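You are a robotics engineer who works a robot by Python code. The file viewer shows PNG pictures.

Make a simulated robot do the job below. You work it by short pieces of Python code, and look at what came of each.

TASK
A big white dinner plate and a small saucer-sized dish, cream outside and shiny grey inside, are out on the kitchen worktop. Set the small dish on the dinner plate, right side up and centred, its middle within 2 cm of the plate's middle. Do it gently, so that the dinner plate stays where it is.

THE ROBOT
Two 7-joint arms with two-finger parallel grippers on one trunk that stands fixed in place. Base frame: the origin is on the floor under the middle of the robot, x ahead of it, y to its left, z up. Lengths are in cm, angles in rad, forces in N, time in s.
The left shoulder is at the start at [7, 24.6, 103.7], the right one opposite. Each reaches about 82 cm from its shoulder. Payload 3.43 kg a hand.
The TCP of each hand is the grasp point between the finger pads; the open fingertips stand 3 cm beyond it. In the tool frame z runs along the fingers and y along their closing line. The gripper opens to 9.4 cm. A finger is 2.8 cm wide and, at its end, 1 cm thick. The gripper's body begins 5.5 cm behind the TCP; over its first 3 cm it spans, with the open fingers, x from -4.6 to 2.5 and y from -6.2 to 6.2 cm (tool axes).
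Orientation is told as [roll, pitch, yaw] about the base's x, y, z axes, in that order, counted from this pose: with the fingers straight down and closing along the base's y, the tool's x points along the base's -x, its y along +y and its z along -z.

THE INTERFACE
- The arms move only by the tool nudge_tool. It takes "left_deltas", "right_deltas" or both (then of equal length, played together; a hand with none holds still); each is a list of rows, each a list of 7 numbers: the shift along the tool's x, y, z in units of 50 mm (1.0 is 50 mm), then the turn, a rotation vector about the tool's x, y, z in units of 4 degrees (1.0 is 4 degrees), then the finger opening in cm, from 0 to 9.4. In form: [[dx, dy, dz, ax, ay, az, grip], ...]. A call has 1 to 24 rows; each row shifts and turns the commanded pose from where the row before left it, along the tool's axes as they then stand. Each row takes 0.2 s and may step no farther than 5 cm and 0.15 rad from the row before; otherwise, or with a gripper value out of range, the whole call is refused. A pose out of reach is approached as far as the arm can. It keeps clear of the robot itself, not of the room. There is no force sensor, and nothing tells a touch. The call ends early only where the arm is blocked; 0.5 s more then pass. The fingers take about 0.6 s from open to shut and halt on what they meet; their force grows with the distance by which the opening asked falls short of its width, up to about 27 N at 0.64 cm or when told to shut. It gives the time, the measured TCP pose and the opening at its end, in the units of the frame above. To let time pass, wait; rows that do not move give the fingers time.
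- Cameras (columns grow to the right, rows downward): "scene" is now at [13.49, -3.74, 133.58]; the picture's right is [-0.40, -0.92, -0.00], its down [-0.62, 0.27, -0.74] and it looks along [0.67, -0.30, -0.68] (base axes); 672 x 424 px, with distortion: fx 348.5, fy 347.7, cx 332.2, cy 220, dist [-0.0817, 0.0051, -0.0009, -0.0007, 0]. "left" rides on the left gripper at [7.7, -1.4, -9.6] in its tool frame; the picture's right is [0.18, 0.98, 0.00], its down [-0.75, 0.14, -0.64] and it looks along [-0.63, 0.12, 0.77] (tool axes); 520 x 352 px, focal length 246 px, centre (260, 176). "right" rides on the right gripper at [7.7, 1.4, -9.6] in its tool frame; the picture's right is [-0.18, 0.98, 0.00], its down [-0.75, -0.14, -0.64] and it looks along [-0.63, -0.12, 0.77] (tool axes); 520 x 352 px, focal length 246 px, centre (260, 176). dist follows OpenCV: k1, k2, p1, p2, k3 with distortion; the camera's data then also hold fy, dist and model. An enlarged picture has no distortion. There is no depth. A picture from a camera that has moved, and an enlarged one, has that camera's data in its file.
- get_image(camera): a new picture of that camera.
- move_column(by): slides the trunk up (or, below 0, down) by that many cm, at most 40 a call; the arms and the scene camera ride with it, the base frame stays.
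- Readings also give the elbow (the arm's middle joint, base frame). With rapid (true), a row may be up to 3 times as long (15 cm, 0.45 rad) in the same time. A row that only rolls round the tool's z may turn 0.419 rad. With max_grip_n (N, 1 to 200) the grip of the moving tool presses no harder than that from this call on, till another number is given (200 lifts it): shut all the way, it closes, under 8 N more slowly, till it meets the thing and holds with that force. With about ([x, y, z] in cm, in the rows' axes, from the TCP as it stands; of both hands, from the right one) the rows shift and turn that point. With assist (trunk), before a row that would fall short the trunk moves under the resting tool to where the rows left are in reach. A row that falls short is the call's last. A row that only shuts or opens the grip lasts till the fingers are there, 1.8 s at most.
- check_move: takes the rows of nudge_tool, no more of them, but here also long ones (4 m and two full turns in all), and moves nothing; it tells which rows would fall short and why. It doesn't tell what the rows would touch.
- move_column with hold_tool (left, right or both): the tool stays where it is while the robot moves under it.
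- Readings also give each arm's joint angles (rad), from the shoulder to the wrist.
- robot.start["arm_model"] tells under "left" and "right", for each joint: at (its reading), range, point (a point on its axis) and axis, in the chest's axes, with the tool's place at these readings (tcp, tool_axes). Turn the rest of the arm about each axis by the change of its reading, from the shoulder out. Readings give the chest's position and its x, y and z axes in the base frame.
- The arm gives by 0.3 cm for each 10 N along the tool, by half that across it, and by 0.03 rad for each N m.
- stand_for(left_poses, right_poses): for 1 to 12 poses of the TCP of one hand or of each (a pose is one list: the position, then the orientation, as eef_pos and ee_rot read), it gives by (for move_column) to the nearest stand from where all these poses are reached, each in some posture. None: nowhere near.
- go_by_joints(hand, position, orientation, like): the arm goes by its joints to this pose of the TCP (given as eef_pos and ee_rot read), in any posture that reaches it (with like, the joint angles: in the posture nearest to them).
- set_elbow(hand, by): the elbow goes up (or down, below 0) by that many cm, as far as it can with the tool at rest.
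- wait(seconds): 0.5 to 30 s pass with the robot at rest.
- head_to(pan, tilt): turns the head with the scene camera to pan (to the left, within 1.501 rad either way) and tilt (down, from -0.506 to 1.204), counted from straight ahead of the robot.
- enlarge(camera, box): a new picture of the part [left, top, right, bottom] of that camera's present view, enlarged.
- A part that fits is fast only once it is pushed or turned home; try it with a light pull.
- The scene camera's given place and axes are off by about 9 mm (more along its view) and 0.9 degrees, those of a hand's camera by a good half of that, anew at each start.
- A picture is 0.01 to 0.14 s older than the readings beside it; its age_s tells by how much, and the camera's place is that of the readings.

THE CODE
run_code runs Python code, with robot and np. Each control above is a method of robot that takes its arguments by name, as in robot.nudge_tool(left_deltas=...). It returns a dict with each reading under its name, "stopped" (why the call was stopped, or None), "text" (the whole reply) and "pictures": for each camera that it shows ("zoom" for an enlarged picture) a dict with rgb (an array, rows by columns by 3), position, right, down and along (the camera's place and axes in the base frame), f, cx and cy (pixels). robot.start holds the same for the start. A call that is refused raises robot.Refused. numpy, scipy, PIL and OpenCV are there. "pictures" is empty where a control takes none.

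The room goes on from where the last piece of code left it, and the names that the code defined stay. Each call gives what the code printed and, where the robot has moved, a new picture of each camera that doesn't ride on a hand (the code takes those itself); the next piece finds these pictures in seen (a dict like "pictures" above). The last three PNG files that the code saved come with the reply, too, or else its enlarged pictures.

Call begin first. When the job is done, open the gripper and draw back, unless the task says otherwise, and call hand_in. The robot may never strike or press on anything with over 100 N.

Request:
begin()

```text
The code runs in /workdir/runs/start0.
time_s: 0.0
left_eef_pos: [52.35, 3.46, 121.33]
left_ee_rot: [-0.001, -0.002, -0.004]
left_finger_gap: 9.41
left_joint angles: [2.487, -0.201, 0.611, 0.508, 0.82, -2.599, 1.569]
left_elbow: [26.11, 17.13, 124.46]
right_eef_pos: [44.98, -32.69, 117.21]
right_ee_rot: [0.0, 0.001, -0.001]
right_finger_gap: 9.4
right_joint angles: [2.613, 0.899, 1.1, 1.457, 0.988, 2.71, 2.522]
right_elbow: [18.17, -45.41, 120.5]
trunk travel left (down, up): [-61.7, 22.3]
chest position: [-0.07, 0.01, 103.71]
chest axes: [[1.0, -0.0004, -0.0001], [0.0004, 1.0, 0.0002], [0.0001, -0.0002, 1.0]]
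head pan, tilt: [-0.414, 0.744]
at 0 s; pictures: scene
```

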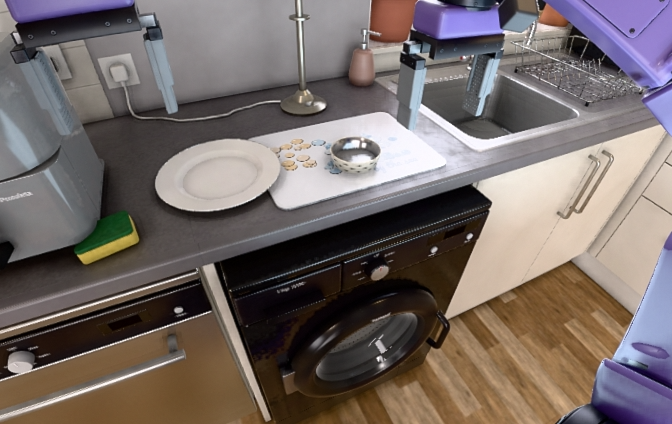

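```python
from PIL import Image
import json
def show(p, name):
    Image.fromarray(p['rgb']).save(name)
def meta(p): return {k:v for k,v in p.items() if k!='rgb'}
print({k:(v if k not in('pictures',) else None) for k,v in robot.start.items() if k!='text'})
print(meta(robot.start['pictures']['scene']))
S0=robot.start['pictures']['scene']
r=robot.enlarge(camera='scene', box=[130,90,470,260]); Z0=r['pictures']['zoom']; show(Z0,'z0.png'); print(meta(Z0), Z0['rgb'].shape)
L0=robot.get_image(camera='left')['pictures']['left']; show(L0,'l0.png'); print(meta(L0))
R0=robot.get_image(camera='right')['pictures']['right']; show(R0,'r0.png'); print(meta(R0))
```

```text
{'stopped': None, 'time_s': 0.0, 'left_eef_pos': [52.35, 3.46, 121.33], 'left_ee_rot': [-0.001, -0.002, -0.004], 'left_finger_gap': 9.41, 'left_joint angles': [2.487, -0.201, 0.611, 0.508, 0.82, -2.599, 1.569], 'left_elbow': [26.11, 17.13, 124.46], 'right_eef_pos': [44.98, -32.69, 117.21], 'right_ee_rot': [0.0, 0.001, -0.001], 'right_finger_gap': 9.4, 'right_joint angles': [2.613, 0.899, 1.1, 1.457, 0.988, 2.71, 2.522], 'right_elbow': [18.17, -45.41, 120.5], 'trunk travel left (down, up)': [-61.7, 22.3], 'chest position': [-0.07, 0.01, 103.71], 'chest axes': [[1.0, -0.0004, -0.0001], [0.0004, 1.0, 0.0002], [0.0001, -0.0002, 1.0]], 'head pan, tilt': [-0.414, 0.744], 'pictures': None, 'arm_model': {'left': {'at': [2.48692, -0.20071, 0.61156, 0.50719, 0.82048, -2.59862, 1.56975], 'range': [[-1.15192, 2.96706], [-0.40143, 2.56563], [-2.56563, 2.56563], [0.03491, 2.51327], [-2.86234, 2.86234], [-2.86234, 2.86234], [-3.00197, 3.00197]], 'point': [[6.99, 17.72, 0.0], [6.99, 24.64, 0.0], [12.17, 22.91, 6.76], [25.98, 17.21, 20.77], [33.93, 13.59, 27.63], [52.2, 3.41, 36.57], [52.21, 3.41, 31.07]], 'axis': [[0.0, -1.0, 0.0002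], [-0.7934, 0.0001, 0.6087], [-0.5965, 0.1992, -0.7775], [0.5548, 0.8023, -0.2201], [-0.8031, 0.4474, -0.3934], [-0.8669, 0.0002, 0.4985], [-0.0019, 0.0002, 1.0]], 'slides': [False, False, False, False, False, False, False], 'tcp': [52.23, 3.41, 17.57], 'tool_axes': [[-1.0, 0.0012, -0.0019], [0.0012, 1.0, -0.0002], [0.0019, -0.0002, -1.0]]}, 'right': {'at': [2.61206, 0.89954, 1.09938, 1.45683, 0.98873, 2.71032, 2.52165], 'range': [[-1.15192, 2.96706], [-0.40143, 2.56563], [-2.56563, 2.56563], [0.03491, 2.51327], [-2.86234, 2.86234], [-2.86234, 2.86234], [-3.00197, 3.00197]], 'point': [[6.99, -17.69, 0.01], [6.99, -24.61, 0.01], [9.71, -31.41, 4.68], [18.29, -45.64, 16.66], [27.26, -43.19, 22.74], [44.89, -32.69, 32.55], [44.89, -32.69, 27.05]], 'axis': [[0.0, -1.0, 0.0002], [0.8632, -0.0001, -0.5049], [0.3141, -0.783, 0.537], [-0.5894, 0.2826, 0.7568], [0.7752, 0.4616, 0.4313], [0.5038, 0.7045, -0.4998], [0.0002, 0.0004, -1.0]], 'slides': [False, False, False, False, False, False, False], 'tcp': [44.89, -32.69, 13.55], 'tool_axes': [[-1.0, 0.0009, -0.0002], [0.0009, 1.0, 0.0004], [0.0002, 0.0004, -1.0]]}}}
{'position': array([ 13.49,  -3.74, 133.58]), 'right': array([-4.020e-01, -9.156e-01, -1.000e-04]), 'down': array([-0.6195,  0.2721, -0.7363]), 'along': array([ 0.6742, -0.296 , -0.6767]), 'f': 348.5, 'cx': 332.2, 'cy': 220.0, 'fy': 347.7, 'dist': array([-0.0817,  0.0051, -0.0009, -0.0007,  0.    ]), 'model': 'radial', 'age_s': 0.02}
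{'position': array([ 13.49,  -3.74, 133.58]), 'right': array([-4.020e-01, -9.156e-01, -1.000e-04]), 'down': array([-0.6195,  0.2721, -0.7363]), 'along': array([ 0.6742, -0.296 , -0.6767]), 'f': 666.0, 'cx': 401.7, 'cy': 300.9, 'age_s': 0.02} (422, 672, 3)
{'position': array([ 44.43,   1.89, 130.86]), 'right': array([-0.1823,  0.9832,  0.0013]), 'down': array([0.7543, 0.139 , 0.6417]), 'along': array([ 0.6307,  0.118 , -0.767 ]), 'f': 246.2, 'cx': 260.0, 'cy': 176.0, 'age_s': 0.026}
{'position': array([ 37.39, -31.5 , 127.01]), 'right': array([0.186 , 0.9826, 0.0018]), 'down': array([ 0.7539, -0.1438,  0.641 ]), 'along': array([ 0.6301, -0.1179, -0.7675]), 'f': 246.2, 'cx': 260.0, 'cy': 176.0, 'age_s': 0.022}
at 0 s; pictures: z0.png, l0.png, r0.png
```

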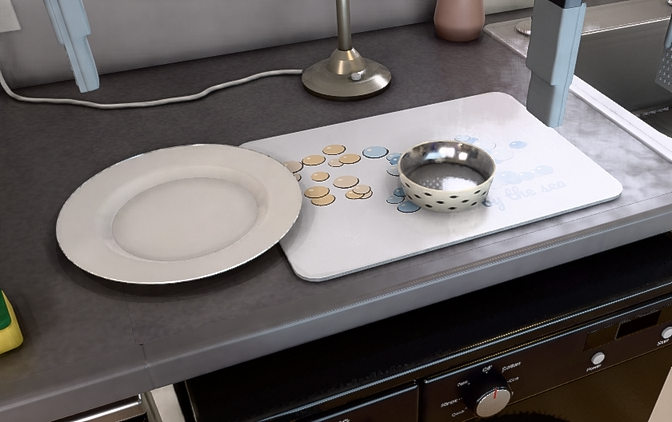

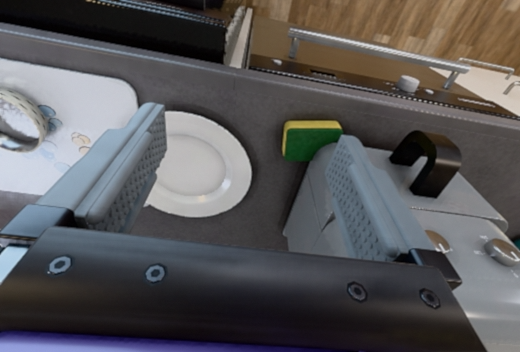

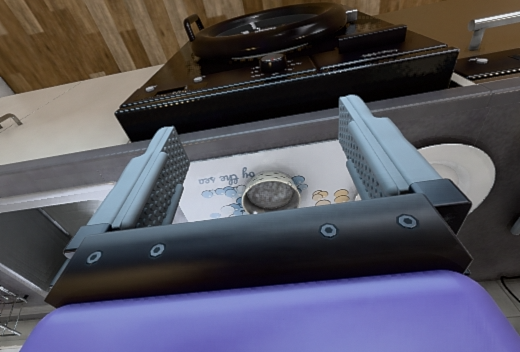

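```python
import cv2
def ray(p,u,v):
    if 'dist' in p and p.get('dist') is not None and np.any(p['dist']):
        K=np.array([[p['f'],0,p['cx']],[0,p.get('fy',p['f']),p['cy']],[0,0,1]])
        x,y=cv2.undistortPoints(np.array([[[u,v]]],float),K,np.array(p['dist']))[0,0]
    else:
        x=(u-p['cx'])/p['f']; y=(v-p['cy'])/p.get('fy',p['f'])
    d=np.array(p['along'])+x*np.array(p['right'])+y*np.array(p['down'])
    return np.array(p['position'],float), d/np.linalg.norm(d)
def onz(p,u,v,z):
    o,d=ray(p,u,v); return o+d*(z-o[2])/d[2]
def tri(rays):
    A=np.zeros((3,3));b=np.zeros(3)
    for o,d in rays:
        M=np.eye(3)-np.outer(d,d);A+=M;b+=M@o
    x=np.linalg.solve(A,b)
    return x,[float(np.linalg.norm(np.cross(x-o,d))) for o,d in rays]
def proj(p,X):
    X=np.atleast_2d(X)-np.array(p['position'])
    z=X@np.array(p['along']);x=X@np.array(p['right'])/z;y=X@np.array(p['down'])/z
    if 'dist' in p and p.get('dist') is not None and np.any(p['dist']):
        k1,k2,p1,p2,k3=p['dist'];r2=x*x+y*y;s=1+k1*r2+k2*r2**2+k3*r2**3
        x,y=x*s+2*p1*x*y+p2*(r2+2*x*x), y*s+p1*(r2+2*y*y)+2*p2*x*y
    return np.c_[p['f']*x+p['cx'],p.get('fy',p['f'])*y+p['cy']]
print(tri([ray(Z0,447,166),ray(R0,271,195)]))
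print(tri([ray(Z0,180,212),ray(L0,194,163)]))
Z1=robot.enlarge(camera='scene', box=[315,125,395,185])['pictures']['zoom']; show(Z1,'z1.png')
Z2=robot.enlarge(camera='right', box=[225,160,320,225])['pictures']['zoom']; show(Z2,'z2.png')
Z3=robot.enlarge(camera='left', box=[0,50,280,240])['pictures']['zoom']; show(Z3,'z3.png')
print(meta(Z1),meta(Z2),meta(Z3))
```

```text
(array([ 70.83590771, -35.12103066,  93.56679723]), [0.8204552138466679, 0.8204552138466595])
(array([73.68240846, -5.34612349, 94.37365486]), [0.27534033811909614, 0.27534033811909686])
{'position': array([ 13.49,  -3.74, 133.58]), 'right': array([-4.020e-01, -9.156e-01, -1.000e-04]), 'down': array([-0.6195,  0.2721, -0.7363]), 'along': array([ 0.6742, -0.296 , -0.6767]), 'f': 2415.0, 'cx': 176.1, 'cy': 665.3, 'age_s': 0.02} {'position': array([ 37.39, -31.5 , 127.01]), 'right': array([0.186 , 0.9826, 0.0018]), 'down': array([ 0.7539, -0.1438,  0.641 ]), 'along': array([ 0.6301, -0.1179, -0.7675]), 'f': 1333.3, 'cx': 192.3, 'cy': 86.6, 'age_s': 0.022} {'position': array([ 44.43,   1.89, 130.86]), 'right': array([-0.1823,  0.9832,  0.0013]), 'down': array([0.7543, 0.139 , 0.6417]), 'along': array([ 0.6307,  0.118 , -0.767 ]), 'f': 456.1, 'cx': 481.7, 'cy': 233.4, 'age_s': 0.026}
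at 0 s; pictures: z1.png, z2.png, z3.png
```

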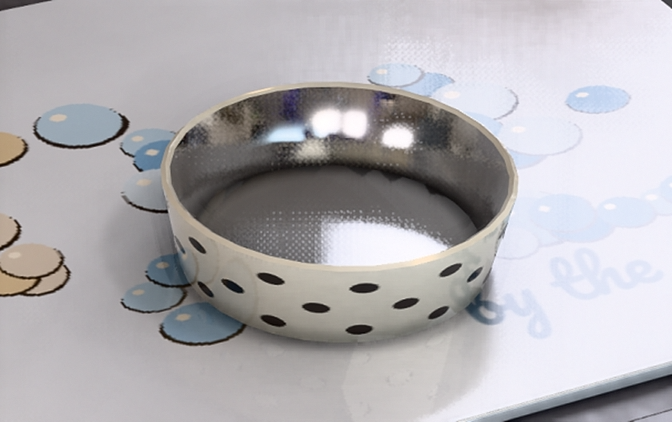

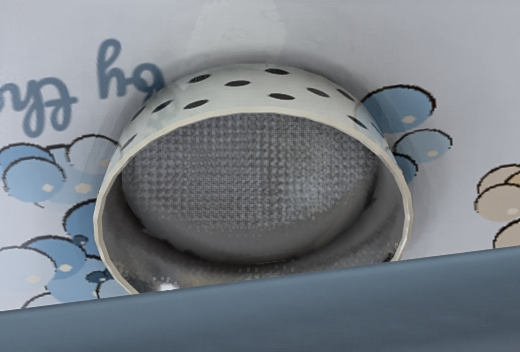

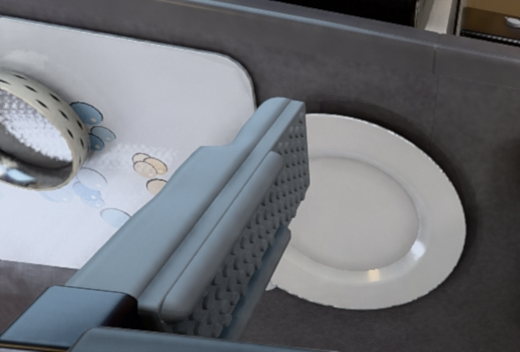

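```python
from scipy.spatial.transform import Rotation as Rot
from scipy.optimize import least_squares
R0m=np.diag([-1.,1,-1])
def Rof(rpy): return Rot.from_euler('xyz',rpy).as_matrix()@R0m
def rpyof(R): return Rot.from_matrix(R@R0m.T).as_euler('xyz')
r=robot.head_to(pan=-0.25,tilt=0.15); print(r['text'])
H=robot.get_image(camera='scene')['pictures']['scene']; show(H,'h.png')
r=robot.head_to(pan=-0.33,tilt=0.65)
last=r
for nm,(u,v) in dict(lamp=(303,105),matc1=(283,208),matc2=(446,165),matc3=(385,112),soap=(362,82)).items(): print(nm,onz(S0,u,v,91))
```

```text
time_s: 1.4
left_eef_pos: [52.36, 3.45, 121.31]
left_ee_rot: [-0.001, -0.002, -0.004]
left_finger_gap: 9.41
left_joint angles: [2.485, -0.202, 0.611, 0.504, 0.822, -2.602, 1.573]
left_elbow: [26.2, 17.02, 124.58]
right_eef_pos: [45.0, -32.68, 117.2]
right_ee_rot: [0.001, 0.001, -0.001]
right_finger_gap: 9.4
right_joint angles: [2.611, 0.899, 1.1, 1.457, 0.99, 2.71, 2.522]
right_elbow: [18.17, -45.41, 120.5]
trunk travel left (down, up): [-61.7, 22.3]
chest position: [-0.06, 0.01, 103.71]
chest axes: [[1.0, 0.0, -0.0001], [0.0, 1.0, 0.0002], [0.0001, -0.0002, 1.0]]
head pan, tilt: [-0.251, 0.15]
lamp [103.85542754 -34.30699577  91.        ]
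matc1 [ 62.68530421 -15.24471328  91.        ]
matc2 [ 62.26896386 -52.63120534  91.        ]
matc3 [ 90.54159233 -53.53313516  91.        ]
soap [112.84480019 -57.96294487  91.        ]
at 3 s; pictures: scene, h.png
```

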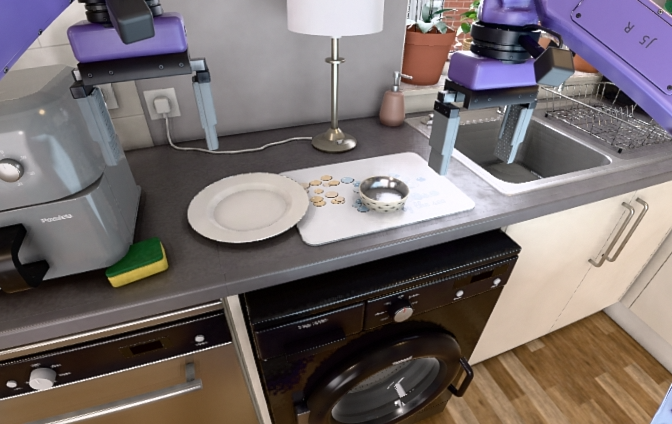

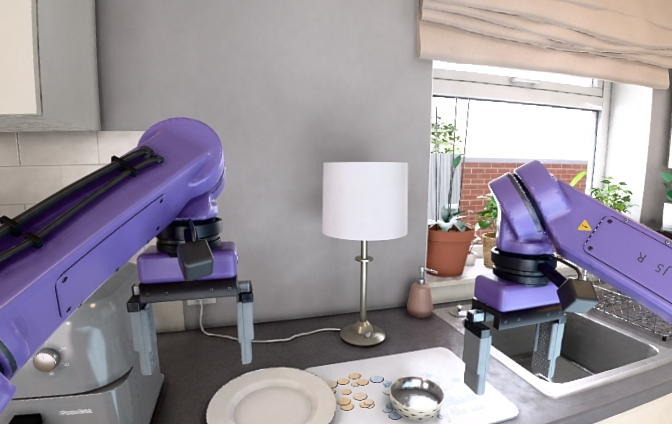

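```python
def pose(h,r=None):
    r=r or last
    return np.array(r[h+'_eef_pos'],float), Rof(r[h+'_ee_rot'])
def rows_to(p0,Ra,p1,Rb,grip,step=3.0,astep=0.1,nmin=1):
    rv=Rot.from_matrix(Ra.T@Rb).as_rotvec()
    n=int(max(nmin,np.ceil(np.linalg.norm(p1-p0)/step),np.ceil(np.linalg.norm(rv)/astep)))
    rows=[];R=Ra.copy();dR=Rot.from_rotvec(rv/n).as_matrix()
    for i in range(n):
        d=R.T@((p1-p0)/n)/5.0
        rows.append([*map(float,d),*map(float,rv/n/np.radians(4)),float(grip)])
        R=R@dR
    return rows
def go(h,p1,Rb=None,grip=9.4,step=3.0,astep=0.1,check=False,nmin=1,**kw):
    global last
    p0,Ra=pose(h)
    if Rb is None: Rb=Ra
    rows=rows_to(p0,Ra,np.array(p1,float),Rb,grip,step,astep,nmin)
    if check:
        return robot.check_move(**{h+'_deltas':rows})['text']
    for i in range(0,len(rows),24):
        last=robot.nudge_tool(**{h+'_deltas':rows[i:i+24]},**kw)
        if last['stopped']: print('STOPPED',last['stopped']);break
    print(h,last[h+'_eef_pos'],last[h+'_ee_rot'],'gap',last[h+'_finger_gap'],'elbow',last[h+'_elbow'],'t',last['time_s'])
    return last
def pic(c,name=None):
    p=robot.get_image(camera=c)['pictures'][c]
    if name: show(p,name)
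    return p
def zoom(c,box,name=None):
    p=robot.enlarge(camera=c,box=[int(b) for b in box])['pictures']['zoom']
    if name: show(p,name)
    return p
print(go('right',[60,-35,112],Rof([0,0,0]),check=True))
print(go('left',[58,-3,116],Rof([0,0,0]),check=True))
```

```text
every row is in reach
left hand would fall short: row 2, 3, 4 (row 2: the arm would meet the robot's body; short by 2.4 cm and 0.0 rad; the last pose is in reach with the trunk moved by 10.0 cm; with assist the robot looks for a place from which the rows are in reach)
at 3 s; pictures: scene
```

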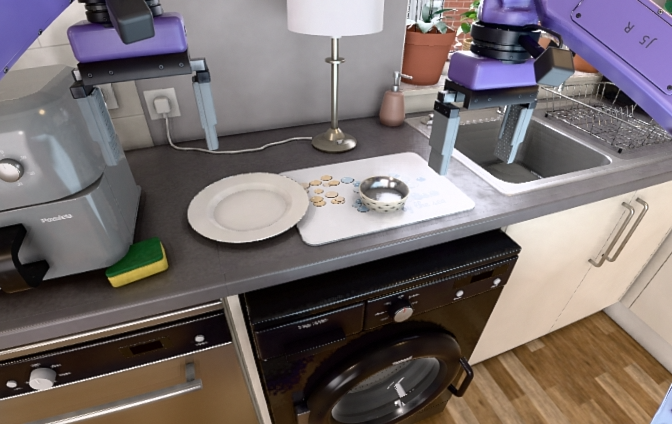

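```python
print(go('left',[42,16,121],Rof([0,0,0]),check=True))
go('right',[60,-35,112],Rof([0,-0.1,0]))
R1=pic('right','r1.png')
```

```text
every row is in reach
right [59.77, -35.13, 111.95] [0.001, -0.095, 0.0] gap 9.4 elbow [27.42, -39.89, 117.79] t 4.5
at 4 s; pictures: scene, r1.png
```

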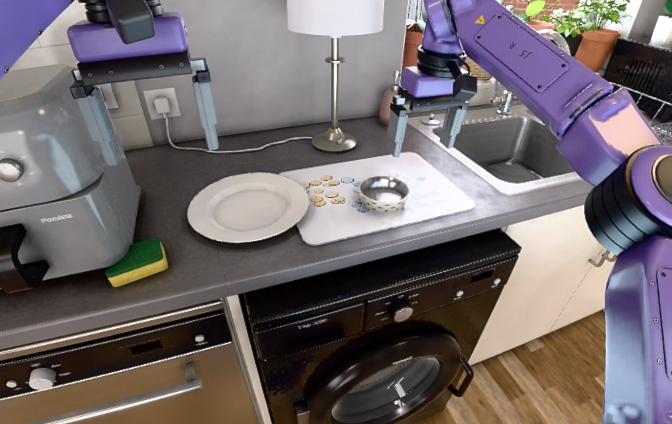

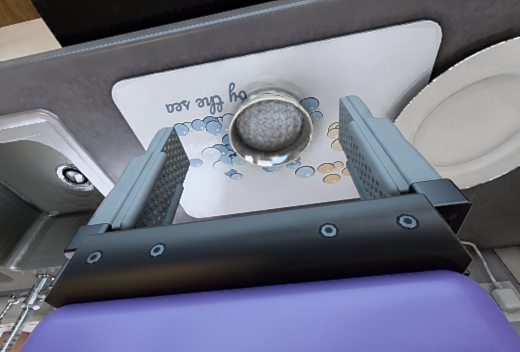

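```python
ZR1=zoom('right',[215,75,330,180],'zr1.png'); print(meta(ZR1))
go('left',[42,16,121],Rof([0,0,0]))
print(go('right',[62,-8,113],Rof([0,-0.2,0]),check=True))
go('right',[62,-8,113],Rof([0,-0.2,0]))
R2=pic('right','r2.png'); print(meta(R2))
```

```text
{'position': array([ 51.19, -33.91, 121.03]), 'right': array([0.1839, 0.9827, 0.0197]), 'down': array([ 0.6896, -0.1433,  0.7098]), 'along': array([ 0.7005, -0.117 , -0.7041]), 'f': 825.4, 'cx': 218.1, 'cy': 338.6, 'age_s': 0.047}
left [41.59, 15.97, 120.97] [-0.001, -0.004, -0.004] gap 9.41 elbow [14.48, 33.66, 130.86] t 6.3
every row is in reach
right [62.17, -7.91, 112.96] [0.002, -0.205, -0.004] gap 9.4 elbow [31.95, -24.55, 118.24] t 9.0
{'position': array([ 52.74,  -6.63, 120.99]), 'right': array([0.1828, 0.9823, 0.0401]), 'down': array([ 0.6071, -0.1448,  0.7813]), 'along': array([ 0.7734, -0.1184, -0.6228]), 'f': 246.2, 'cx': 260.0, 'cy': 176.0, 'age_s': 0.029}
at 9 s; pictures: scene, zr1.png, r2.png
```

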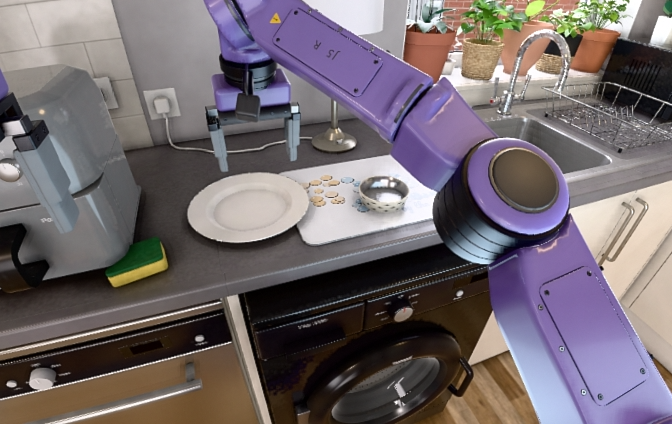

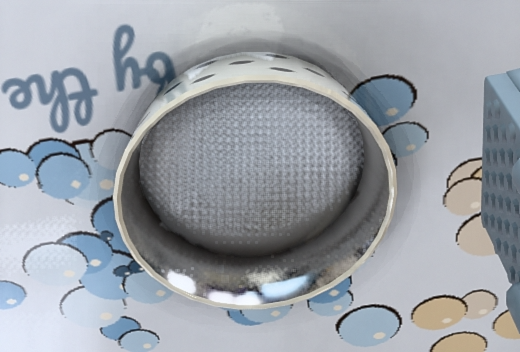

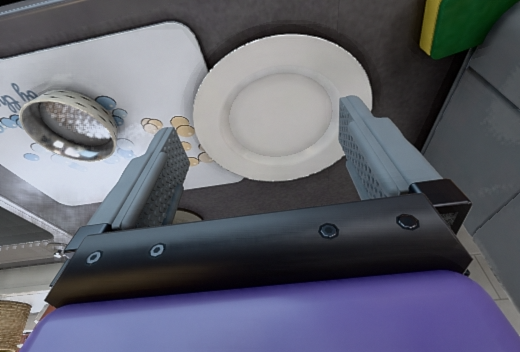

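```python
ZR2p=zoom('right',[170,20,400,195],'zr2p.png'); print(meta(ZR2p))
ZR2d=zoom('right',[5,75,135,175],'zr2d.png'); print(meta(ZR2d))
ZS2p=zoom('scene',[175,160,325,255],'zs2p.png'); print(meta(ZS2p))
```

```text
{'position': array([ 52.74,  -6.63, 120.99]), 'right': array([0.1828, 0.9823, 0.0401]), 'down': array([ 0.6071, -0.1448,  0.7813]), 'along': array([ 0.7734, -0.1184, -0.6228]), 'f': 495.2, 'cx': 209.7, 'cy': 313.8, 'age_s': 0.029}
{'position': array([ 52.74,  -6.63, 120.99]), 'right': array([0.1828, 0.9823, 0.0401]), 'down': array([ 0.6071, -0.1448,  0.7813]), 'along': array([ 0.7734, -0.1184, -0.6228]), 'f': 866.6, 'cx': 915.2, 'cy': 355.5, 'age_s': 0.029}
{'position': array([ 14.2 ,  -3.13, 134.46]), 'right': array([-3.234e-01, -9.463e-01,  1.000e-04]), 'down': array([-0.572 ,  0.1954, -0.7966]), 'along': array([ 0.7538, -0.2577, -0.6045]), 'f': 1519.2, 'cx': 700.5, 'cy': 266.5, 'age_s': 0.026}
at 9 s; pictures: zr2p.png, zr2d.png, zs2p.png
```

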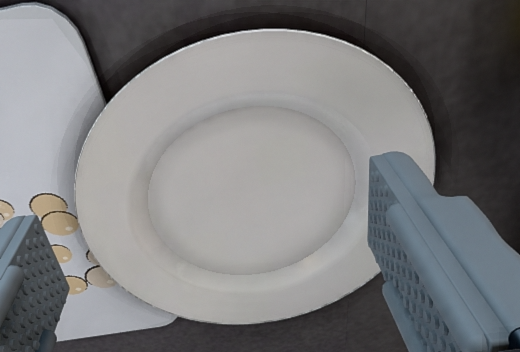

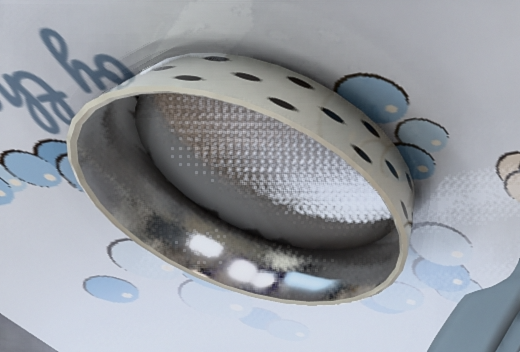

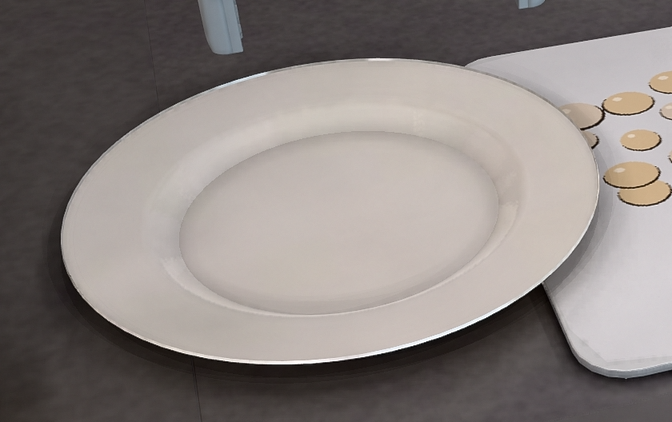

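```python
obs={
'dish':[(ZR1,'right',[(118,195),(143,128),(200,89),(255,79),(320,90),(368,124),(392,180),(378,243),(325,290),(255,306),(190,296),(138,255)]),
 (ZR2d,'right',[(73,150),(85,115),(130,92),(200,91),(280,116),(350,160),(398,215),(400,260),(370,294),(320,303),(250,293),(170,264),(105,212)]),
 (Z1,'scene',[(165,177),(200,113),(270,90),(340,85),(420,96),(480,123),(515,180),(480,236),(420,259),(340,268),(260,258),(195,227)]),
 (Z2,'right',[(99,220),(115,165),(165,125),(240,110),(320,117),(380,150),(408,205),(400,250),(110,270)])],
'plate':[(ZR2p,'right',[(76,190),(90,130),(130,84),(200,42),(275,29),(340,39),(400,78),(430,130),(435,165),(370,281),(310,311),(240,324),(170,313),(110,277),(84,238)]),
 (ZS2p,'scene',[(61,235),(80,180),(140,122),(220,85),(300,65),(380,58),(460,65),(540,97),(590,150),(599,190),(575,252),(510,305),(420,344),(300,364),(200,357),(120,328),(75,283)]),
 (Z3,'left',[(310,113),(370,121),(425,152),(458,195),(466,230),(450,272),(410,300),(360,309),(310,301),(280,288)])],
'well':[(ZR2p,'right',[(147,200),(165,150),(210,117),(265,106),(320,122),(352,165),(350,205),(320,250),(250,274),(190,262),(158,235)]),
 (ZS2p,'scene',[(180,240),(200,195),(260,152),(360,131),(440,142),(490,175),(499,205),(475,258),(410,297),(320,315),(240,305),(195,275)])]}
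def corr(p,c):
    B=np.array([p['right'],p['down'],p['along']]).T
    q=dict(p); q['position']=np.array(p['position'])+B@c[:3]
    B2=B@Rot.from_rotvec(c[3:]).as_matrix()
    q['right'],q['down'],q['along']=B2.T
    return q
cams=['right','scene','left']
sig={'right':(0.3,0.006),'left':(0.3,0.006),'scene':(0.6,0.01)}
ptobs={}
def fit(obs,x0,ptobs={},pt0={}):
    names=list(obs); pn=list(ptobs)
    def unpack(x):
        C={c:x[6*i:6*i+6] for i,c in enumerate(cams)}
        G={n:x[18+4*i:22+4*i] for i,n in enumerate(names)}
        o=18+4*len(names)
        P={n:x[o+3*i:o+3*i+3] for i,n in enumerate(pn)}
        return C,G,P
    def res(x):
        C,G,P=unpack(x);out=[]
        for n in names:
            g=G[n]
            for p,c,pts in obs[n]:
                q=corr(p,C[c])
                for u,v in pts:
                    X=onz(q,u,v,g[2]); out.append((np.hypot(*(X[:2]-g[:2]))-g[3])/0.1)
        for n in pn:
            for p,c,(u,v) in ptobs[n]:
                o,d=ray(corr(p,C[c]),u,v); out+=list(np.cross(P[n]-o,d)/0.08)
        for c in cams:
            out+=list(C[c][:3]/sig[c][0])+list(C[c][3:]/sig[c][1])
        return np.array(out)
    x=np.r_[np.zeros(18),np.concatenate([x0[n] for n in names]),np.concatenate([pt0[n] for n in pn]) if pn else []]
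    s=least_squares(res,x,loss='soft_l1')
    C,G,P=unpack(s.x)
    cov=np.linalg.inv(s.jac.T@s.jac); _,Gs,Ps=unpack(np.sqrt(np.diag(cov)))
    print('rms',np.sqrt(np.mean(s.fun**2)))
    for c in C: print(c,C[c].round(3))
    for n in G: print(n,G[n].round(2),Gs[n].round(2))
    for n in P: print(n,P[n].round(2),Ps[n].round(2))
    return C,G,P
x0={'dish':[71,-35,94,5.3],'plate':[74,-5,94,11],'well':[74,-5,92,6.5]}
C,G,P=fit(obs,x0)
```

```text
rms 0.719061601907596
right [ 0.01   0.122 -0.106  0.008  0.005 -0.001]
scene [ 2.110e-01 -1.740e-01 -1.425e+00 -9.000e-03  8.000e-03  1.000e-03]
left [-0.036 -0.036  0.674  0.006  0.009  0.005]
dish [ 70.72 -35.36  94.12   5.47] [0.28 0.27 0.31 0.02]
plate [77.32 -6.54 92.41 12.99] [0.38 0.27 0.4  0.12]
well [77.29 -6.6  90.89  7.83] [0.39 0.27 0.42 0.08]
at 9 s; pictures: none, as the robot has not moved
```

```python
ptobs={'b1':[(ZR1,'right',(385,97)),(ZR2d,'right',(372,98)),(Z2,'right',(398,107)),(Z1,'scene',(202,322))],
'b2':[(ZR1,'right',(405,137)),(ZR2d,'right',(423,133)),(Z2,'right',(422,144)),(Z1,'scene',(153,297))],
'b3':[(ZR1,'right',(368,326)),(Z1,'scene',(80,125))],
'b4':[(ZR2d,'right',(111,289)),(Z1,'scene',(598,98))],
't1':[(ZR2p,'right',(59,222)),(ZS2p,'scene',(632,175))],
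't2':[(ZR2p,'right',(58,254)),(ZS2p,'scene',(640,140))],
't3':[(ZR1,'right',(440,312)),(ZS2p,'scene',(628,103))]}
pt0={n:tri([ray(p,*uv) for p,c,uv in v])[0] for n,v in ptobs.items()}
C,G,P=fit(obs,x0,ptobs,pt0)
def circ(c,r,z,n=120):
    t=np.linspace(0,2*np.pi,n); return np.c_[c[0]+r*np.cos(t),c[1]+r*np.sin(t),np.full(n,z)]
def overlay(p,cam,curves,name,sc=2):
    q=corr(p,C[cam]); im=cv2.resize(p['rgb'],None,fx=sc,fy=sc,interpolation=cv2.INTER_CUBIC)
    cols=[(255,0,0),(0,255,0),(0,0,255),(255,255,0),(255,0,255)]
    for k,X in enumerate(curves):
        for u,v in proj(q,X): 
            if abs(u)<5000 and abs(v)<5000: cv2.circle(im,(int((u+.5)*sc),int((v+.5)*sc)),1,cols[k%5],-1)
    Image.fromarray(im).save(name)
g=G['dish']; zm=P['b1'][2]
cur=[circ(g,g[3],g[2]),circ(g,5.2,g[2]-2),circ(g,4.7,zm+0.2)]
overlay(Z1,'scene',cur,'o1.png'); overlay(ZR2d,'right',cur,'o2.png'); overlay(ZR1,'right',cur,'o3.png')
```

```text
rms 2.435262686900548
right [-0.055  0.099 -0.207  0.01   0.007  0.   ]
scene [-0.259 -0.187 -1.596 -0.011  0.014  0.004]
left [-0.023 -0.072  0.601  0.007  0.009  0.005]
dish [ 70.62 -35.33  94.09   5.47] [0.29 0.27 0.31 0.02]
plate [77.11 -6.49 92.49 12.95] [0.38 0.27 0.39 0.11]
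well [77.09 -6.55 90.96  7.81] [0.39 0.27 0.4  0.07]
b1 [ 68.52 -29.64  91.32] [0.31 0.28 0.32]
b2 [ 70.54 -28.89  91.17] [0.31 0.28 0.32]
b3 [ 81.29 -30.92  91.03] [0.37 0.28 0.35]
b4 [ 75.6  -48.41  91.01] [0.36 0.41 0.39]
t1 [ 75.58 -21.27  91.09] [0.38 0.29 0.4 ]
t2 [ 78.86 -22.78  90.92] [0.42 0.31 0.42]
t3 [ 89.41 -25.45  86.12] [0.65 0.32 0.5 ]
at 9 s; pictures: o1.png, o2.png, o3.png
```

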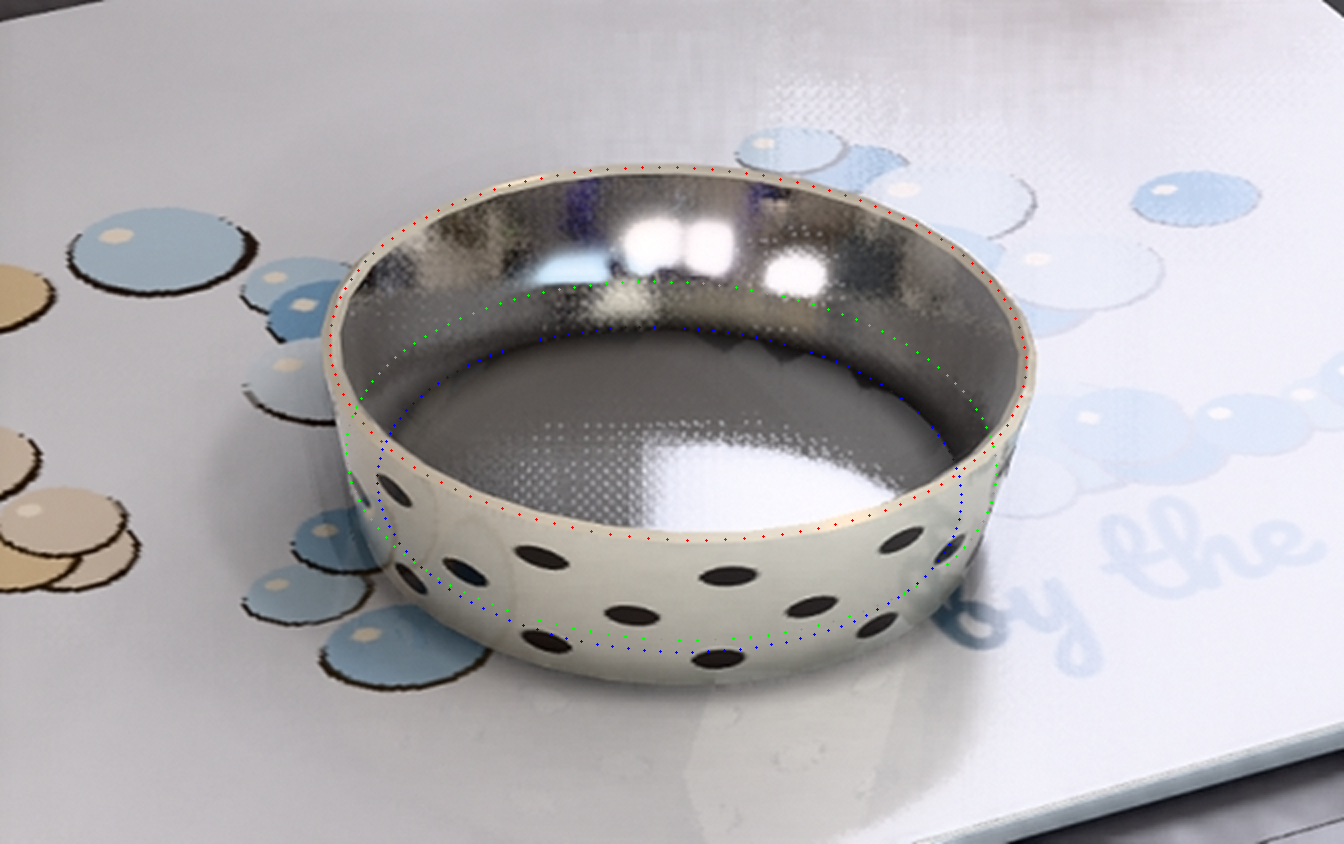

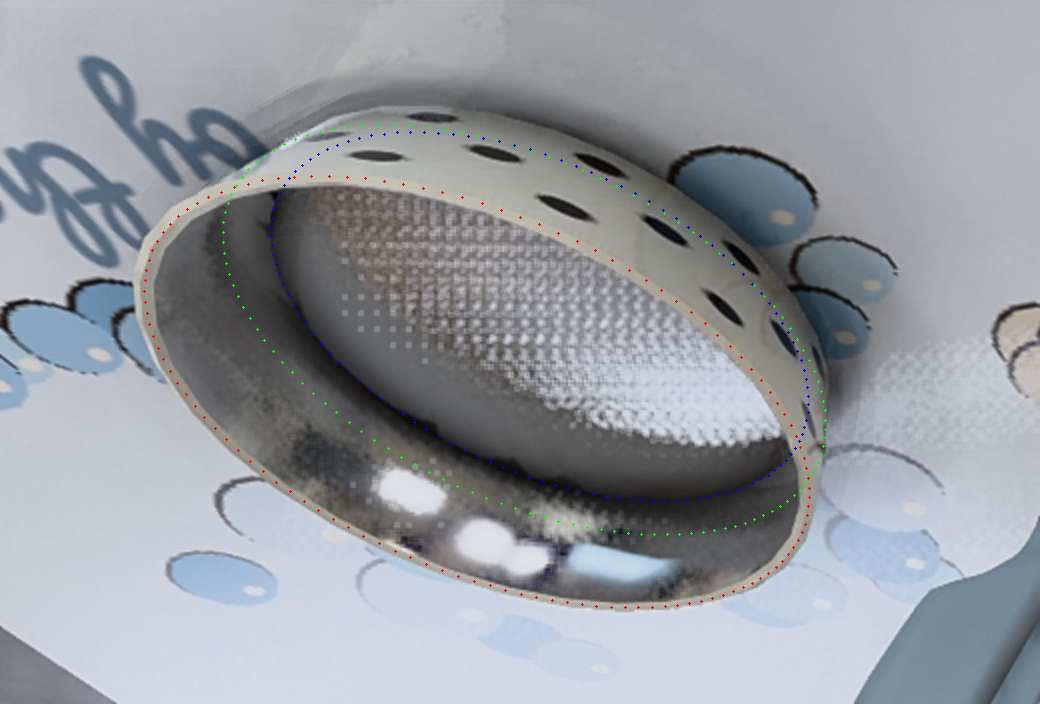

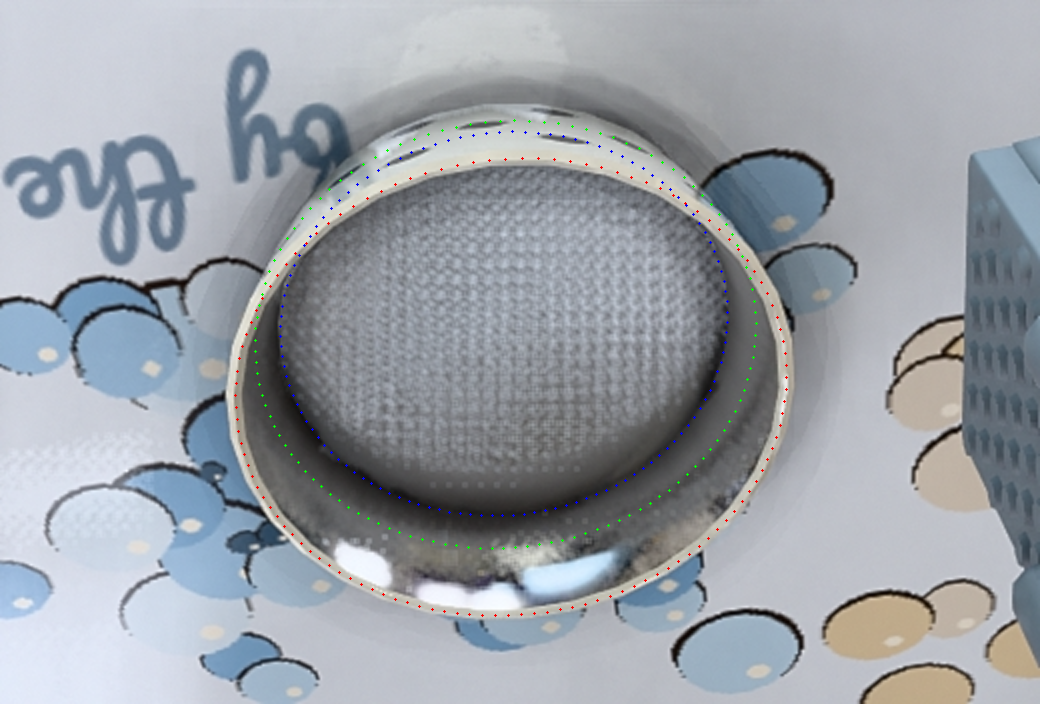

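```python
ptobs.pop('t3'); C,G,P=fit(obs,x0,ptobs,pt0)
def Rg(yaw,slope,tilt): return Rot.from_euler('z',yaw).as_matrix()@Rot.from_euler('x',slope).as_matrix()@Rot.from_euler('y',-tilt).as_matrix()@R0m
def tcp_for(c,zrim,yaw,slope,tilt,depth=2.0,rmid=5.42):
    Rz=Rot.from_euler('z',yaw).as_matrix(); R=Rg(yaw,slope,tilt)
    t=Rz@np.array([1,0,0.]); n=Rz@np.array([0,-1,0.]); up=Rz@Rot.from_euler('x',slope).as_matrix()@np.array([0,0,1.])
    rim=np.array([c[0],c[1],zrim])+rmid*n
    low=3*np.cos(tilt)+1.4*np.sin(tilt)
    return rim+up*(low-depth)-0.9*t, R
for yaw in(0,-0.2,-0.35):
  for tilt in (0.45,0.55,0.62):
    pd,R=tcp_for(G['dish'],G['dish'][2],yaw,0.13,tilt); pp,_=tcp_for(G['plate'],G['dish'][2],yaw,0.13,tilt)
    sh=np.array([7,-24.6,103.7])
    print(yaw,tilt,pd.round(1),pp.round(1),[round(np.linalg.norm(p-19*R[:,2]-sh),1) for p in (pd,pp,pp+[0,0,5])], robot.stand_for(right_poses=[[*map(float,p),*map(float,rpyof(R))] for p in (pd,pp,pp+[0,0,5])])['text'][:80].replace('\n',' | '))
```

```text
rms 0.6441767367395296
right [-0.047  0.181 -0.139  0.01   0.006  0.   ]
scene [ 0.06  -0.171 -1.431 -0.009  0.01   0.002]
left [-0.037 -0.047  0.664  0.006  0.009  0.005]
dish [ 70.7  -35.36  94.11   5.47] [0.28 0.27 0.31 0.02]
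plate [77.22 -6.53 92.47 12.96] [0.37 0.27 0.38 0.1 ]
well [77.2  -6.59 90.95  7.82] [0.37 0.27 0.4  0.07]
b1 [ 68.6  -29.67  91.33] [0.3  0.27 0.32]
b2 [ 70.63 -28.92  91.18] [0.3  0.27 0.32]
b3 [ 81.44 -30.94  91.  ] [0.37 0.28 0.36]
b4 [ 75.57 -48.25  91.17] [0.35 0.39 0.39]
t1 [ 75.62 -21.28  91.16] [0.38 0.29 0.41]
t2 [ 78.87 -22.76  91.03] [0.41 0.3  0.42]
0 0.45 [ 69.8 -40.9  95.4] [ 76.3 -12.1  95.4] [np.float64(58.3), np.float64(62.5), np.float64(63.4)] by: None
0 0.55 [ 69.8 -40.9  95.4] [ 76.3 -12.1  95.4] [np.float64(56.5), np.float64(60.8), np.float64(61.6)] by: None
0 0.62 [ 69.8 -40.9  95.4] [ 76.3 -12.1  95.4] [np.float64(55.4), np.float64(59.6), np.float64(60.4)] by: 10.0
-0.2 0.45 [ 68.7 -40.7  95.4] [ 75.2 -11.8  95.4] [np.float64(56.4), np.float64(61.5), np.float64(62.4)] by: None
-0.2 0.55 [ 68.7 -40.7  95.4] [ 75.2 -11.8  95.4] [np.float64(54.6), np.float64(60.0), np.float64(60.8)] by: 10.0
-0.2 0.62 [ 68.7 -40.6  95.4] [ 75.2 -11.8  95.4] [np.float64(53.4), np.float64(58.9), np.float64(59.7)] by: 10.0
-0.35 0.45 [ 67.9 -40.3  95.4] [ 74.5 -11.5  95.4] [np.float64(55.2), np.float64(61.2), np.float64(62.1)] by: None
-0.35 0.55 [ 67.9 -40.3  95.4] [ 74.5 -11.5  95.4] [np.float64(53.4), np.float64(59.7), np.float64(60.6)] by: 10.0
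-0.35 0.62 [ 67.9 -40.3  95.4] [ 74.5 -11.5  95.4] [np.float64(52.2), np.float64(58.8), np.float64(59.6)] by: 10.0
at 9 s; pictures: scene
```

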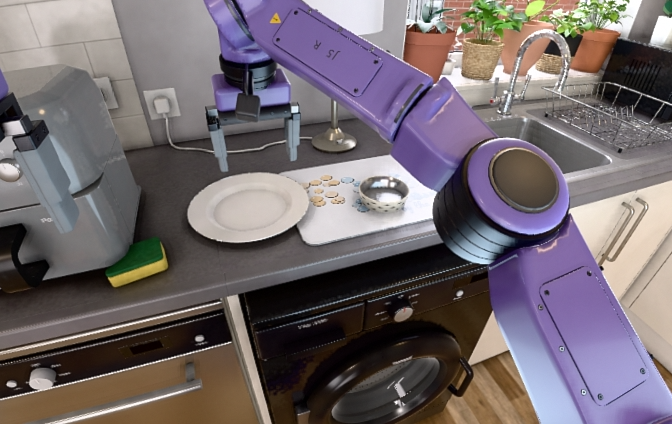

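```python
last=robot.move_column(by=10); print(last['text'])
def chk(h,wps,grip=4):
    p0,Ra=pose(h); rows=[]
    for p1,Rb in wps:
        rows+=rows_to(p0,Ra,np.array(p1,float),Rb,grip,step=100,astep=10); p0,Ra=np.array(p1,float),Rb
    return robot.check_move(**{h+'_deltas':rows})['text']
for yaw,tilt in((-0.2,0.55),(-0.2,0.62),(-0.3,0.62),(-0.25,0.68)):
    pd,R=tcp_for(G['dish'],G['dish'][2],yaw,0.13,tilt); pp,_=tcp_for(G['plate'],G['dish'][2],yaw,0.13,tilt)
    print(yaw,tilt,chk('right',[(pd+[-4,0,14],R),(pd+[0,0,5],R),(pd,R),(pd+[0,0,6],R),(pp+[0,0,6],R),(pp,R),(pp+[1,0,0],R),(pp+[2,0,0],R),(pp+[3,0,0],R)]))
```

```text
time_s: 10.8
left_eef_pos: [41.72, 16.01, 130.97]
left_ee_rot: [-0.001, 0.0, -0.004]
left_finger_gap: 9.41
left_joint angles: [2.944, 0.375, 0.717, 1.44, 0.372, -2.225, 1.4]
left_elbow: [14.37, 33.71, 140.57]
right_eef_pos: [62.32, -7.95, 122.73]
right_ee_rot: [0.002, -0.205, -0.004]
right_finger_gap: 9.4
right_joint angles: [2.107, 0.094, 1.464, 0.696, 1.054, 2.218, 2.971]
right_elbow: [32.28, -24.44, 128.4]
trunk travel left (down, up): [-71.7, 12.3]
chest position: [0.08, 0.09, 113.75]
chest axes: [[1.0, 0.0, -0.0005], [0.0, 1.0, -0.0001], [0.0005, 0.0001, 1.0]]
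head pan, tilt: [-0.33, 0.649]
-0.2 0.55 right hand would fall short: row 5, 6, 7, 8, 9 (row 5: joint 5, 7 at its end (1 is at the shoulder); short by 26.0 cm and 0.017 rad; another posture of the arm reaches the last pose; with assist the robot looks for a place from which the rows are in reach)
-0.2 0.62 right hand would fall short: row 5, 6, 7, 8, 9 (row 5: joint 5, 7 at its end (1 is at the shoulder); short by 28.5 cm and 0.017 rad; another posture of the arm reaches the last pose; with assist the robot looks for a place from which the rows are in reach)
-0.3 0.62 right hand would fall short: row 1, 2, 3, 4, 5, 6, 7, 8, 9 (row 1: joint 3, 7 at its end (1 is at the shoulder); short by 4.3 cm and 0.07 rad; another posture of the arm reaches the last pose; with assist the robot looks for a place from which the rows are in reach)
-0.25 0.68 right hand would fall short: row 1, 2, 3, 4, 5, 6, 7, 8, 9 (row 1: joint 3, 7 at its end (1 is at the shoulder); short by 5.5 cm and 0.105 rad; another posture of the arm reaches the last pose; with assist the robot looks for a place from which the rows are in reach)
at 11 s; pictures: scene
```

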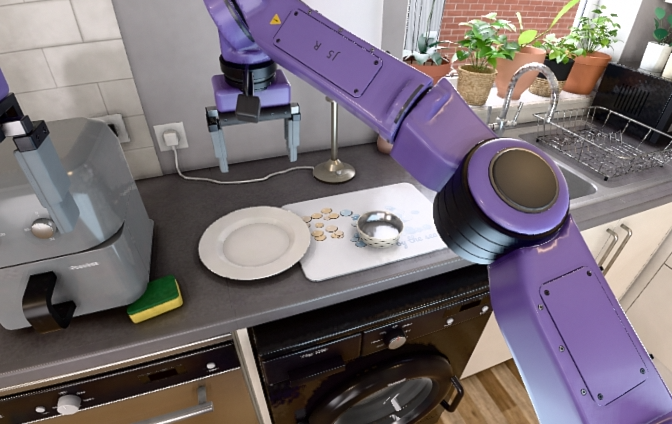

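```python
AM=robot.start['arm_model']['right']
rng=np.array(AM['range'])
def fk(q,chest=None):
    R=np.eye(3);t=np.zeros(3);pts=[]
    for i in range(7):
        a=np.array(AM['axis'][i]);a=a/np.linalg.norm(a);p=np.array(AM['point'][i])
        pts.append(R@p+t)
        Ri=Rot.from_rotvec(a*(q[i]-AM['at'][i])).as_matrix()
        t=t+R@(p-Ri@p);R=R@Ri
    c=np.array(last['chest position']) if chest is None else np.array(chest)
    return R@np.array(AM['tcp'])+t+c, R@np.array(AM['tool_axes']).T, np.array(pts)+c
print(fk(last['right_joint angles'])[0],rpyof(fk(last['right_joint angles'])[1]),last['right_eef_pos'])
def ik(p,R,q0,chest=None,w=0.0):
    def res(q):
        a,b,_=fk(q,chest)
        return np.r_[a-p,30*Rot.from_matrix(b.T@R).as_rotvec(),w*(q-q0)]
    s=least_squares(res,np.clip(q0,rng[:,0]+1e-3,rng[:,1]-1e-3),bounds=(rng[:,0],rng[:,1]),max_nfev=60)
    return s.x,np.linalg.norm(s.fun[:6])
rs=np.random.RandomState(0)
import time
t0=time.time()
yaw,tilt=-0.15,0.62
pd,R=tcp_for(G['dish'],G['dish'][2],yaw,0.13,tilt); pp,_=tcp_for(G['plate'],G['dish'][2],yaw,0.13,tilt)
out=[]
for k in range(40):
    q,e=ik(pp,R,rs.uniform(rng[:,0],rng[:,1]))
    if e<0.05:
        q2,e2=ik(pd,R,q,w=0.02)
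        m=min(np.min(np.minimum(x-rng[:,0],rng[:,1]-x)) for x in(q,q2))
        out.append((m,q,q2,e2))
for m,q,q2,e2 in sorted(out,key=lambda a:-a[0]): print(round(m,2),q.round(2),fk(q)[2][3].round(0),q2.round(2),fk(q2)[2][3].round(0),round(e2,2))
print(time.time()-t0)
```

```text
[ 62.30568393  -7.89625171 122.94893423] [ 0.00198275 -0.2059881  -0.00509556] [62.32, -7.95, 122.73]
0.68 [ 1.51  0.28  1.58  0.92 -1.69 -1.21  1.28] [ 36. -30. 112.] [ 1.45  1.01  1.67  1.3  -1.52 -1.09  0.83] [ 25. -48. 112.] 0.0
0.58 [ 1.82  0.18  0.9   0.92 -1.19 -0.88  1.23] [ 36. -27. 119.] [ 2.07  0.85  0.67  1.29 -1.11 -0.68  0.7 ] [ 26. -45. 121.] 0.0
0.55 [ 1.86  0.15  0.81  0.92 -1.1  -0.83  1.21] [ 35. -27. 120.] [ 2.11  0.81  0.59  1.29 -1.04 -0.64  0.66] [ 26. -44. 122.] 0.0
0.39 [ 1.97 -0.01  0.44  0.92 -0.68 -0.66  1.03] [ 35. -23. 123.] [ 2.19  0.69  0.37  1.29 -0.79 -0.51  0.51] [ 27. -42. 125.] 0.0
0.22 [ 1.8   0.19  0.95  0.92  1.43  0.9  -2.37] [ 36. -28. 119.] [ 2.03  0.88  0.75  1.3   1.61  0.72 -2.79] [ 26. -46. 121.] 0.0
0.21 [ 1.77  0.21  1.02  0.92  1.35  0.94 -2.38] [ 36. -28. 118.] [ 1.96  0.92  0.87  1.3   1.51  0.78 -2.79] [ 26. -46. 119.] 0.0
0.21 [ 1.71  0.24  1.16  0.92  1.21  1.01 -2.4 ] [ 36. -29. 117.] [ 1.89  0.95  0.99  1.3   1.42  0.83 -2.8 ] [ 25. -47. 118.] 0.0
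0.2 [ 1.86  0.15  0.81  0.92  1.61  0.83 -2.37] [ 35. -27. 120.] [ 2.1   0.82  0.61  1.3   1.75  0.65 -2.8 ] [ 26. -45. 122.] 0.0
0.19 [ 1.69  0.25  1.21  0.92  1.16  1.03 -2.41] [ 36. -29. 116.] [ 1.82  0.97  1.11  1.3   1.34  0.88 -2.81] [ 25. -47. 117.] 0.0
0.19 [ 1.69  0.25  1.21  0.92  1.15  1.03 -2.42] [ 36. -29. 116.] [ 1.82  0.97  1.11  1.3   1.34  0.88 -2.81] [ 25. -47. 117.] 0.0
0.19 [ 1.67  0.26  1.24  0.92  1.12  1.05 -2.42] [ 36. -29. 116.] [ 1.79  0.98  1.15  1.3   1.32  0.9  -2.81] [ 25. -47. 117.] 0.0
0.02 [ 2.   -0.39 -0.28  0.92  0.61 -0.58  0.36] [ 33. -14. 122.] [ 2.22  0.18 -0.27  1.29  0.91 -0.47 -0.62] [ 31. -31. 129.] 0.0
0.01 [ 2.   -0.09  0.29  0.92  2.39  0.6  -2.54] [ 34. -21. 123.] [ 2.22  0.61  0.25  1.3   2.32  0.45 -3.  ] [ 28. -41. 126.] 0.0
0.0 [ 2.   -0.4  -0.31  0.92  0.66 -0.59  0.34] [ 33. -14. 122.] [ 2.22  0.2  -0.25  1.29  0.86 -0.46 -0.59] [ 31. -31. 129.] 0.0
0.0 [ 1.17  0.14  2.35  0.92 -2.2  -1.5   1.15] [ 35. -27. 104.] [ 0.91  0.81  2.57  1.3  -1.82 -1.47  0.79] [ 25. -44. 103.] 0.0
0.0 [ 1.26  0.21  2.12  0.92  0.29  1.42 -2.75] [ 35. -28. 106.] [ 1.18  0.97  2.07  1.3   0.81  1.25 -3.  ] [ 25. -47. 108.] 0.0
5.860951662063599
at 11 s; pictures: none, as the robot has not moved
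```

```python
print(go('right',[52,-32,122],Rof([0,-0.2,0.1]),check=True))
go('right',[52,-32,122],Rof([0,-0.2,0.1]))
qa=np.array(last['right_joint angles']); print(qa)
pA=np.array([58,-40,116.]); RA=Rg(-0.15,0.13,0.45)
qb,e=ik(pA,RA,np.array([1.6,1.0,1.5,1.5,-1.5,-1.2,0.83]),w=0.02); print(qb.round(2),e)
for s in np.linspace(0,1,11):
    p,Rr,pts=fk(qa+(qb-qa)*s); print(p.round(0),pts[3].round(0),pts[5].round(0))
```

```text
every row is in reach
right [51.93, -31.98, 122.29] [-0.004, -0.204, 0.108] gap 9.4 elbow [21.54, -46.36, 125.94] t 13.2
[2.293 0.956 1.382 1.497 1.03  2.297 2.749]
[ 1.99  1.16  1.58  1.52 -0.96 -1.84  1.13] 2.542257977583198e-05
[ 52. -32. 122.] [ 22. -47. 126.] [ 48. -32. 141.]
[ 59. -37. 125.] [ 22. -47. 125.] [ 48. -33. 140.]
[ 65. -40. 131.] [ 22. -47. 125.] [ 49. -34. 139.]
[ 67. -40. 138.] [ 22. -48. 124.] [ 49. -35. 139.]
[ 67. -37. 143.] [ 21. -48. 123.] [ 49. -36. 138.]
[ 66. -32. 145.] [ 21. -48. 123.] [ 49. -37. 137.]
[ 64. -27. 143.] [ 21. -49. 122.] [ 49. -37. 136.]
[ 62. -24. 136.] [ 21. -49. 121.] [ 49. -38. 135.]
[ 61. -26. 128.] [ 21. -49. 121.] [ 50. -39. 135.]
[ 60. -31. 121.] [ 20. -50. 120.] [ 50. -40. 134.]
[ 58. -40. 116.] [ 20. -50. 120.] [ 50. -41. 133.]
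at 13 s; pictures: scene
```

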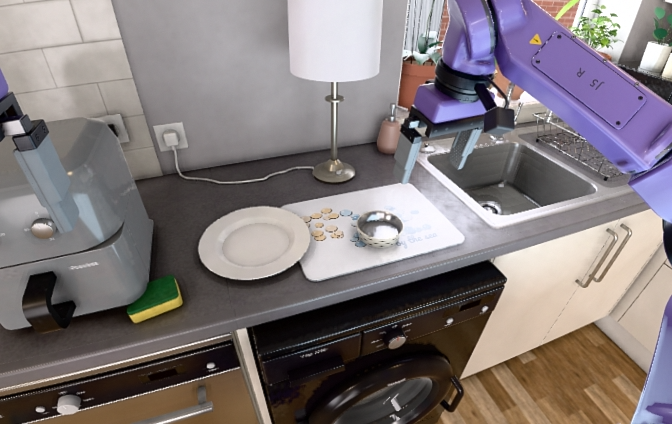

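```python
pA=np.array([62,-40,120.]); RA=Rg(-0.15,0.13,0.62)
qb,e=ik(pA,RA,np.array([1.8,1.0,1.5,1.5,-1.2,-1.4,0.9]),w=0.02); print(qb.round(2),e)
try:
    last=robot.go_by_joints(hand='right',position=list(map(float,pA)),orientation=list(map(float,rpyof(RA))),like=list(map(float,qb)))
    print(last['text'])
except robot.Refused as ex: print('refused',ex)
```

```text
[ 2.04  1.08  1.56  1.42 -1.1  -1.68  1.05] 9.664933734999242e-06
time_s: 18.1
left_eef_pos: [41.76, 16.08, 131.02]
left_ee_rot: [-0.001, -0.002, -0.004]
left_finger_gap: 9.41
left_joint angles: [2.944, 0.377, 0.717, 1.445, 0.367, -2.22, 1.398]
left_elbow: [14.82, 33.34, 140.63]
right_eef_pos: [62.16, -40.07, 120.07]
right_ee_rot: [0.163, -0.614, -0.245]
right_finger_gap: 9.4
right_joint angles: [2.117, 1.079, 1.445, 1.422, -1.079, -1.625, 1.031]
right_elbow: [21.22, -48.32, 122.03]
trunk travel left (down, up): [-71.7, 12.3]
chest position: [0.03, 0.0, 113.98]
chest axes: [[1.0, 0.0, -0.0002], [0.0, 1.0, 0.0], [0.0002, 0.0, 1.0]]
head pan, tilt: [-0.33, 0.649]
at 18 s; pictures: scene
```

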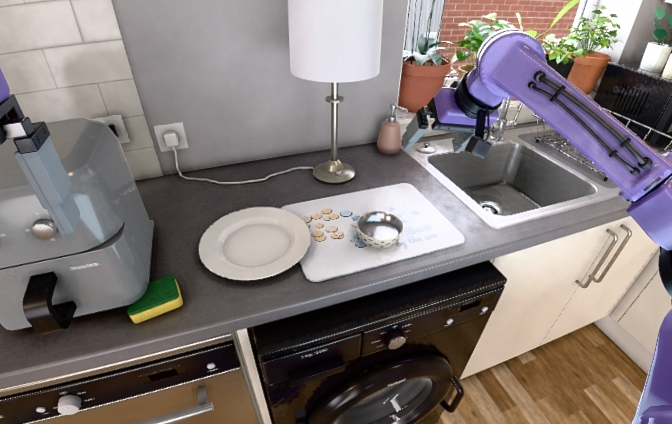

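```python
yaw,tilt,slope=-0.15,0.62,0.13
pd,R=tcp_for(G['dish'],G['dish'][2],yaw,slope,tilt); pp,_=tcp_for(G['plate'],G['dish'][2],yaw,slope,tilt)
print(pd,pp)
t=chk('right',[(pd+[-2,0,8],R),(pd,R),(pd+[0,0,6],R),(pp+[0,0,6],R),(pp,R),(pp+[1,0,0],R),(pp+[2,0,0],R)]); print(t)
go('right',pd+[-2,0,8],R,grip=9.4,step=2.5)
R3=pic('right','r3.png'); print(meta(R3))
```

```text
[ 68.9765312  -40.74054826  95.35671981] [ 75.50006744 -11.91311382  95.35671981]
every row is in reach
right [66.72, -40.86, 103.3] [0.157, -0.612, -0.241] gap 9.4 elbow [23.25, -48.67, 117.19] t 20.1
{'position': array([ 55.36, -38.24, 107.04]), 'right': array([0.2941, 0.9276, 0.2306]), 'down': array([ 0.2031, -0.2964,  0.9332]), 'along': array([ 0.934 , -0.2276, -0.2756]), 'f': 246.2, 'cx': 260.0, 'cy': 176.0, 'age_s': 0.041}
at 20 s; pictures: scene, r3.png
```

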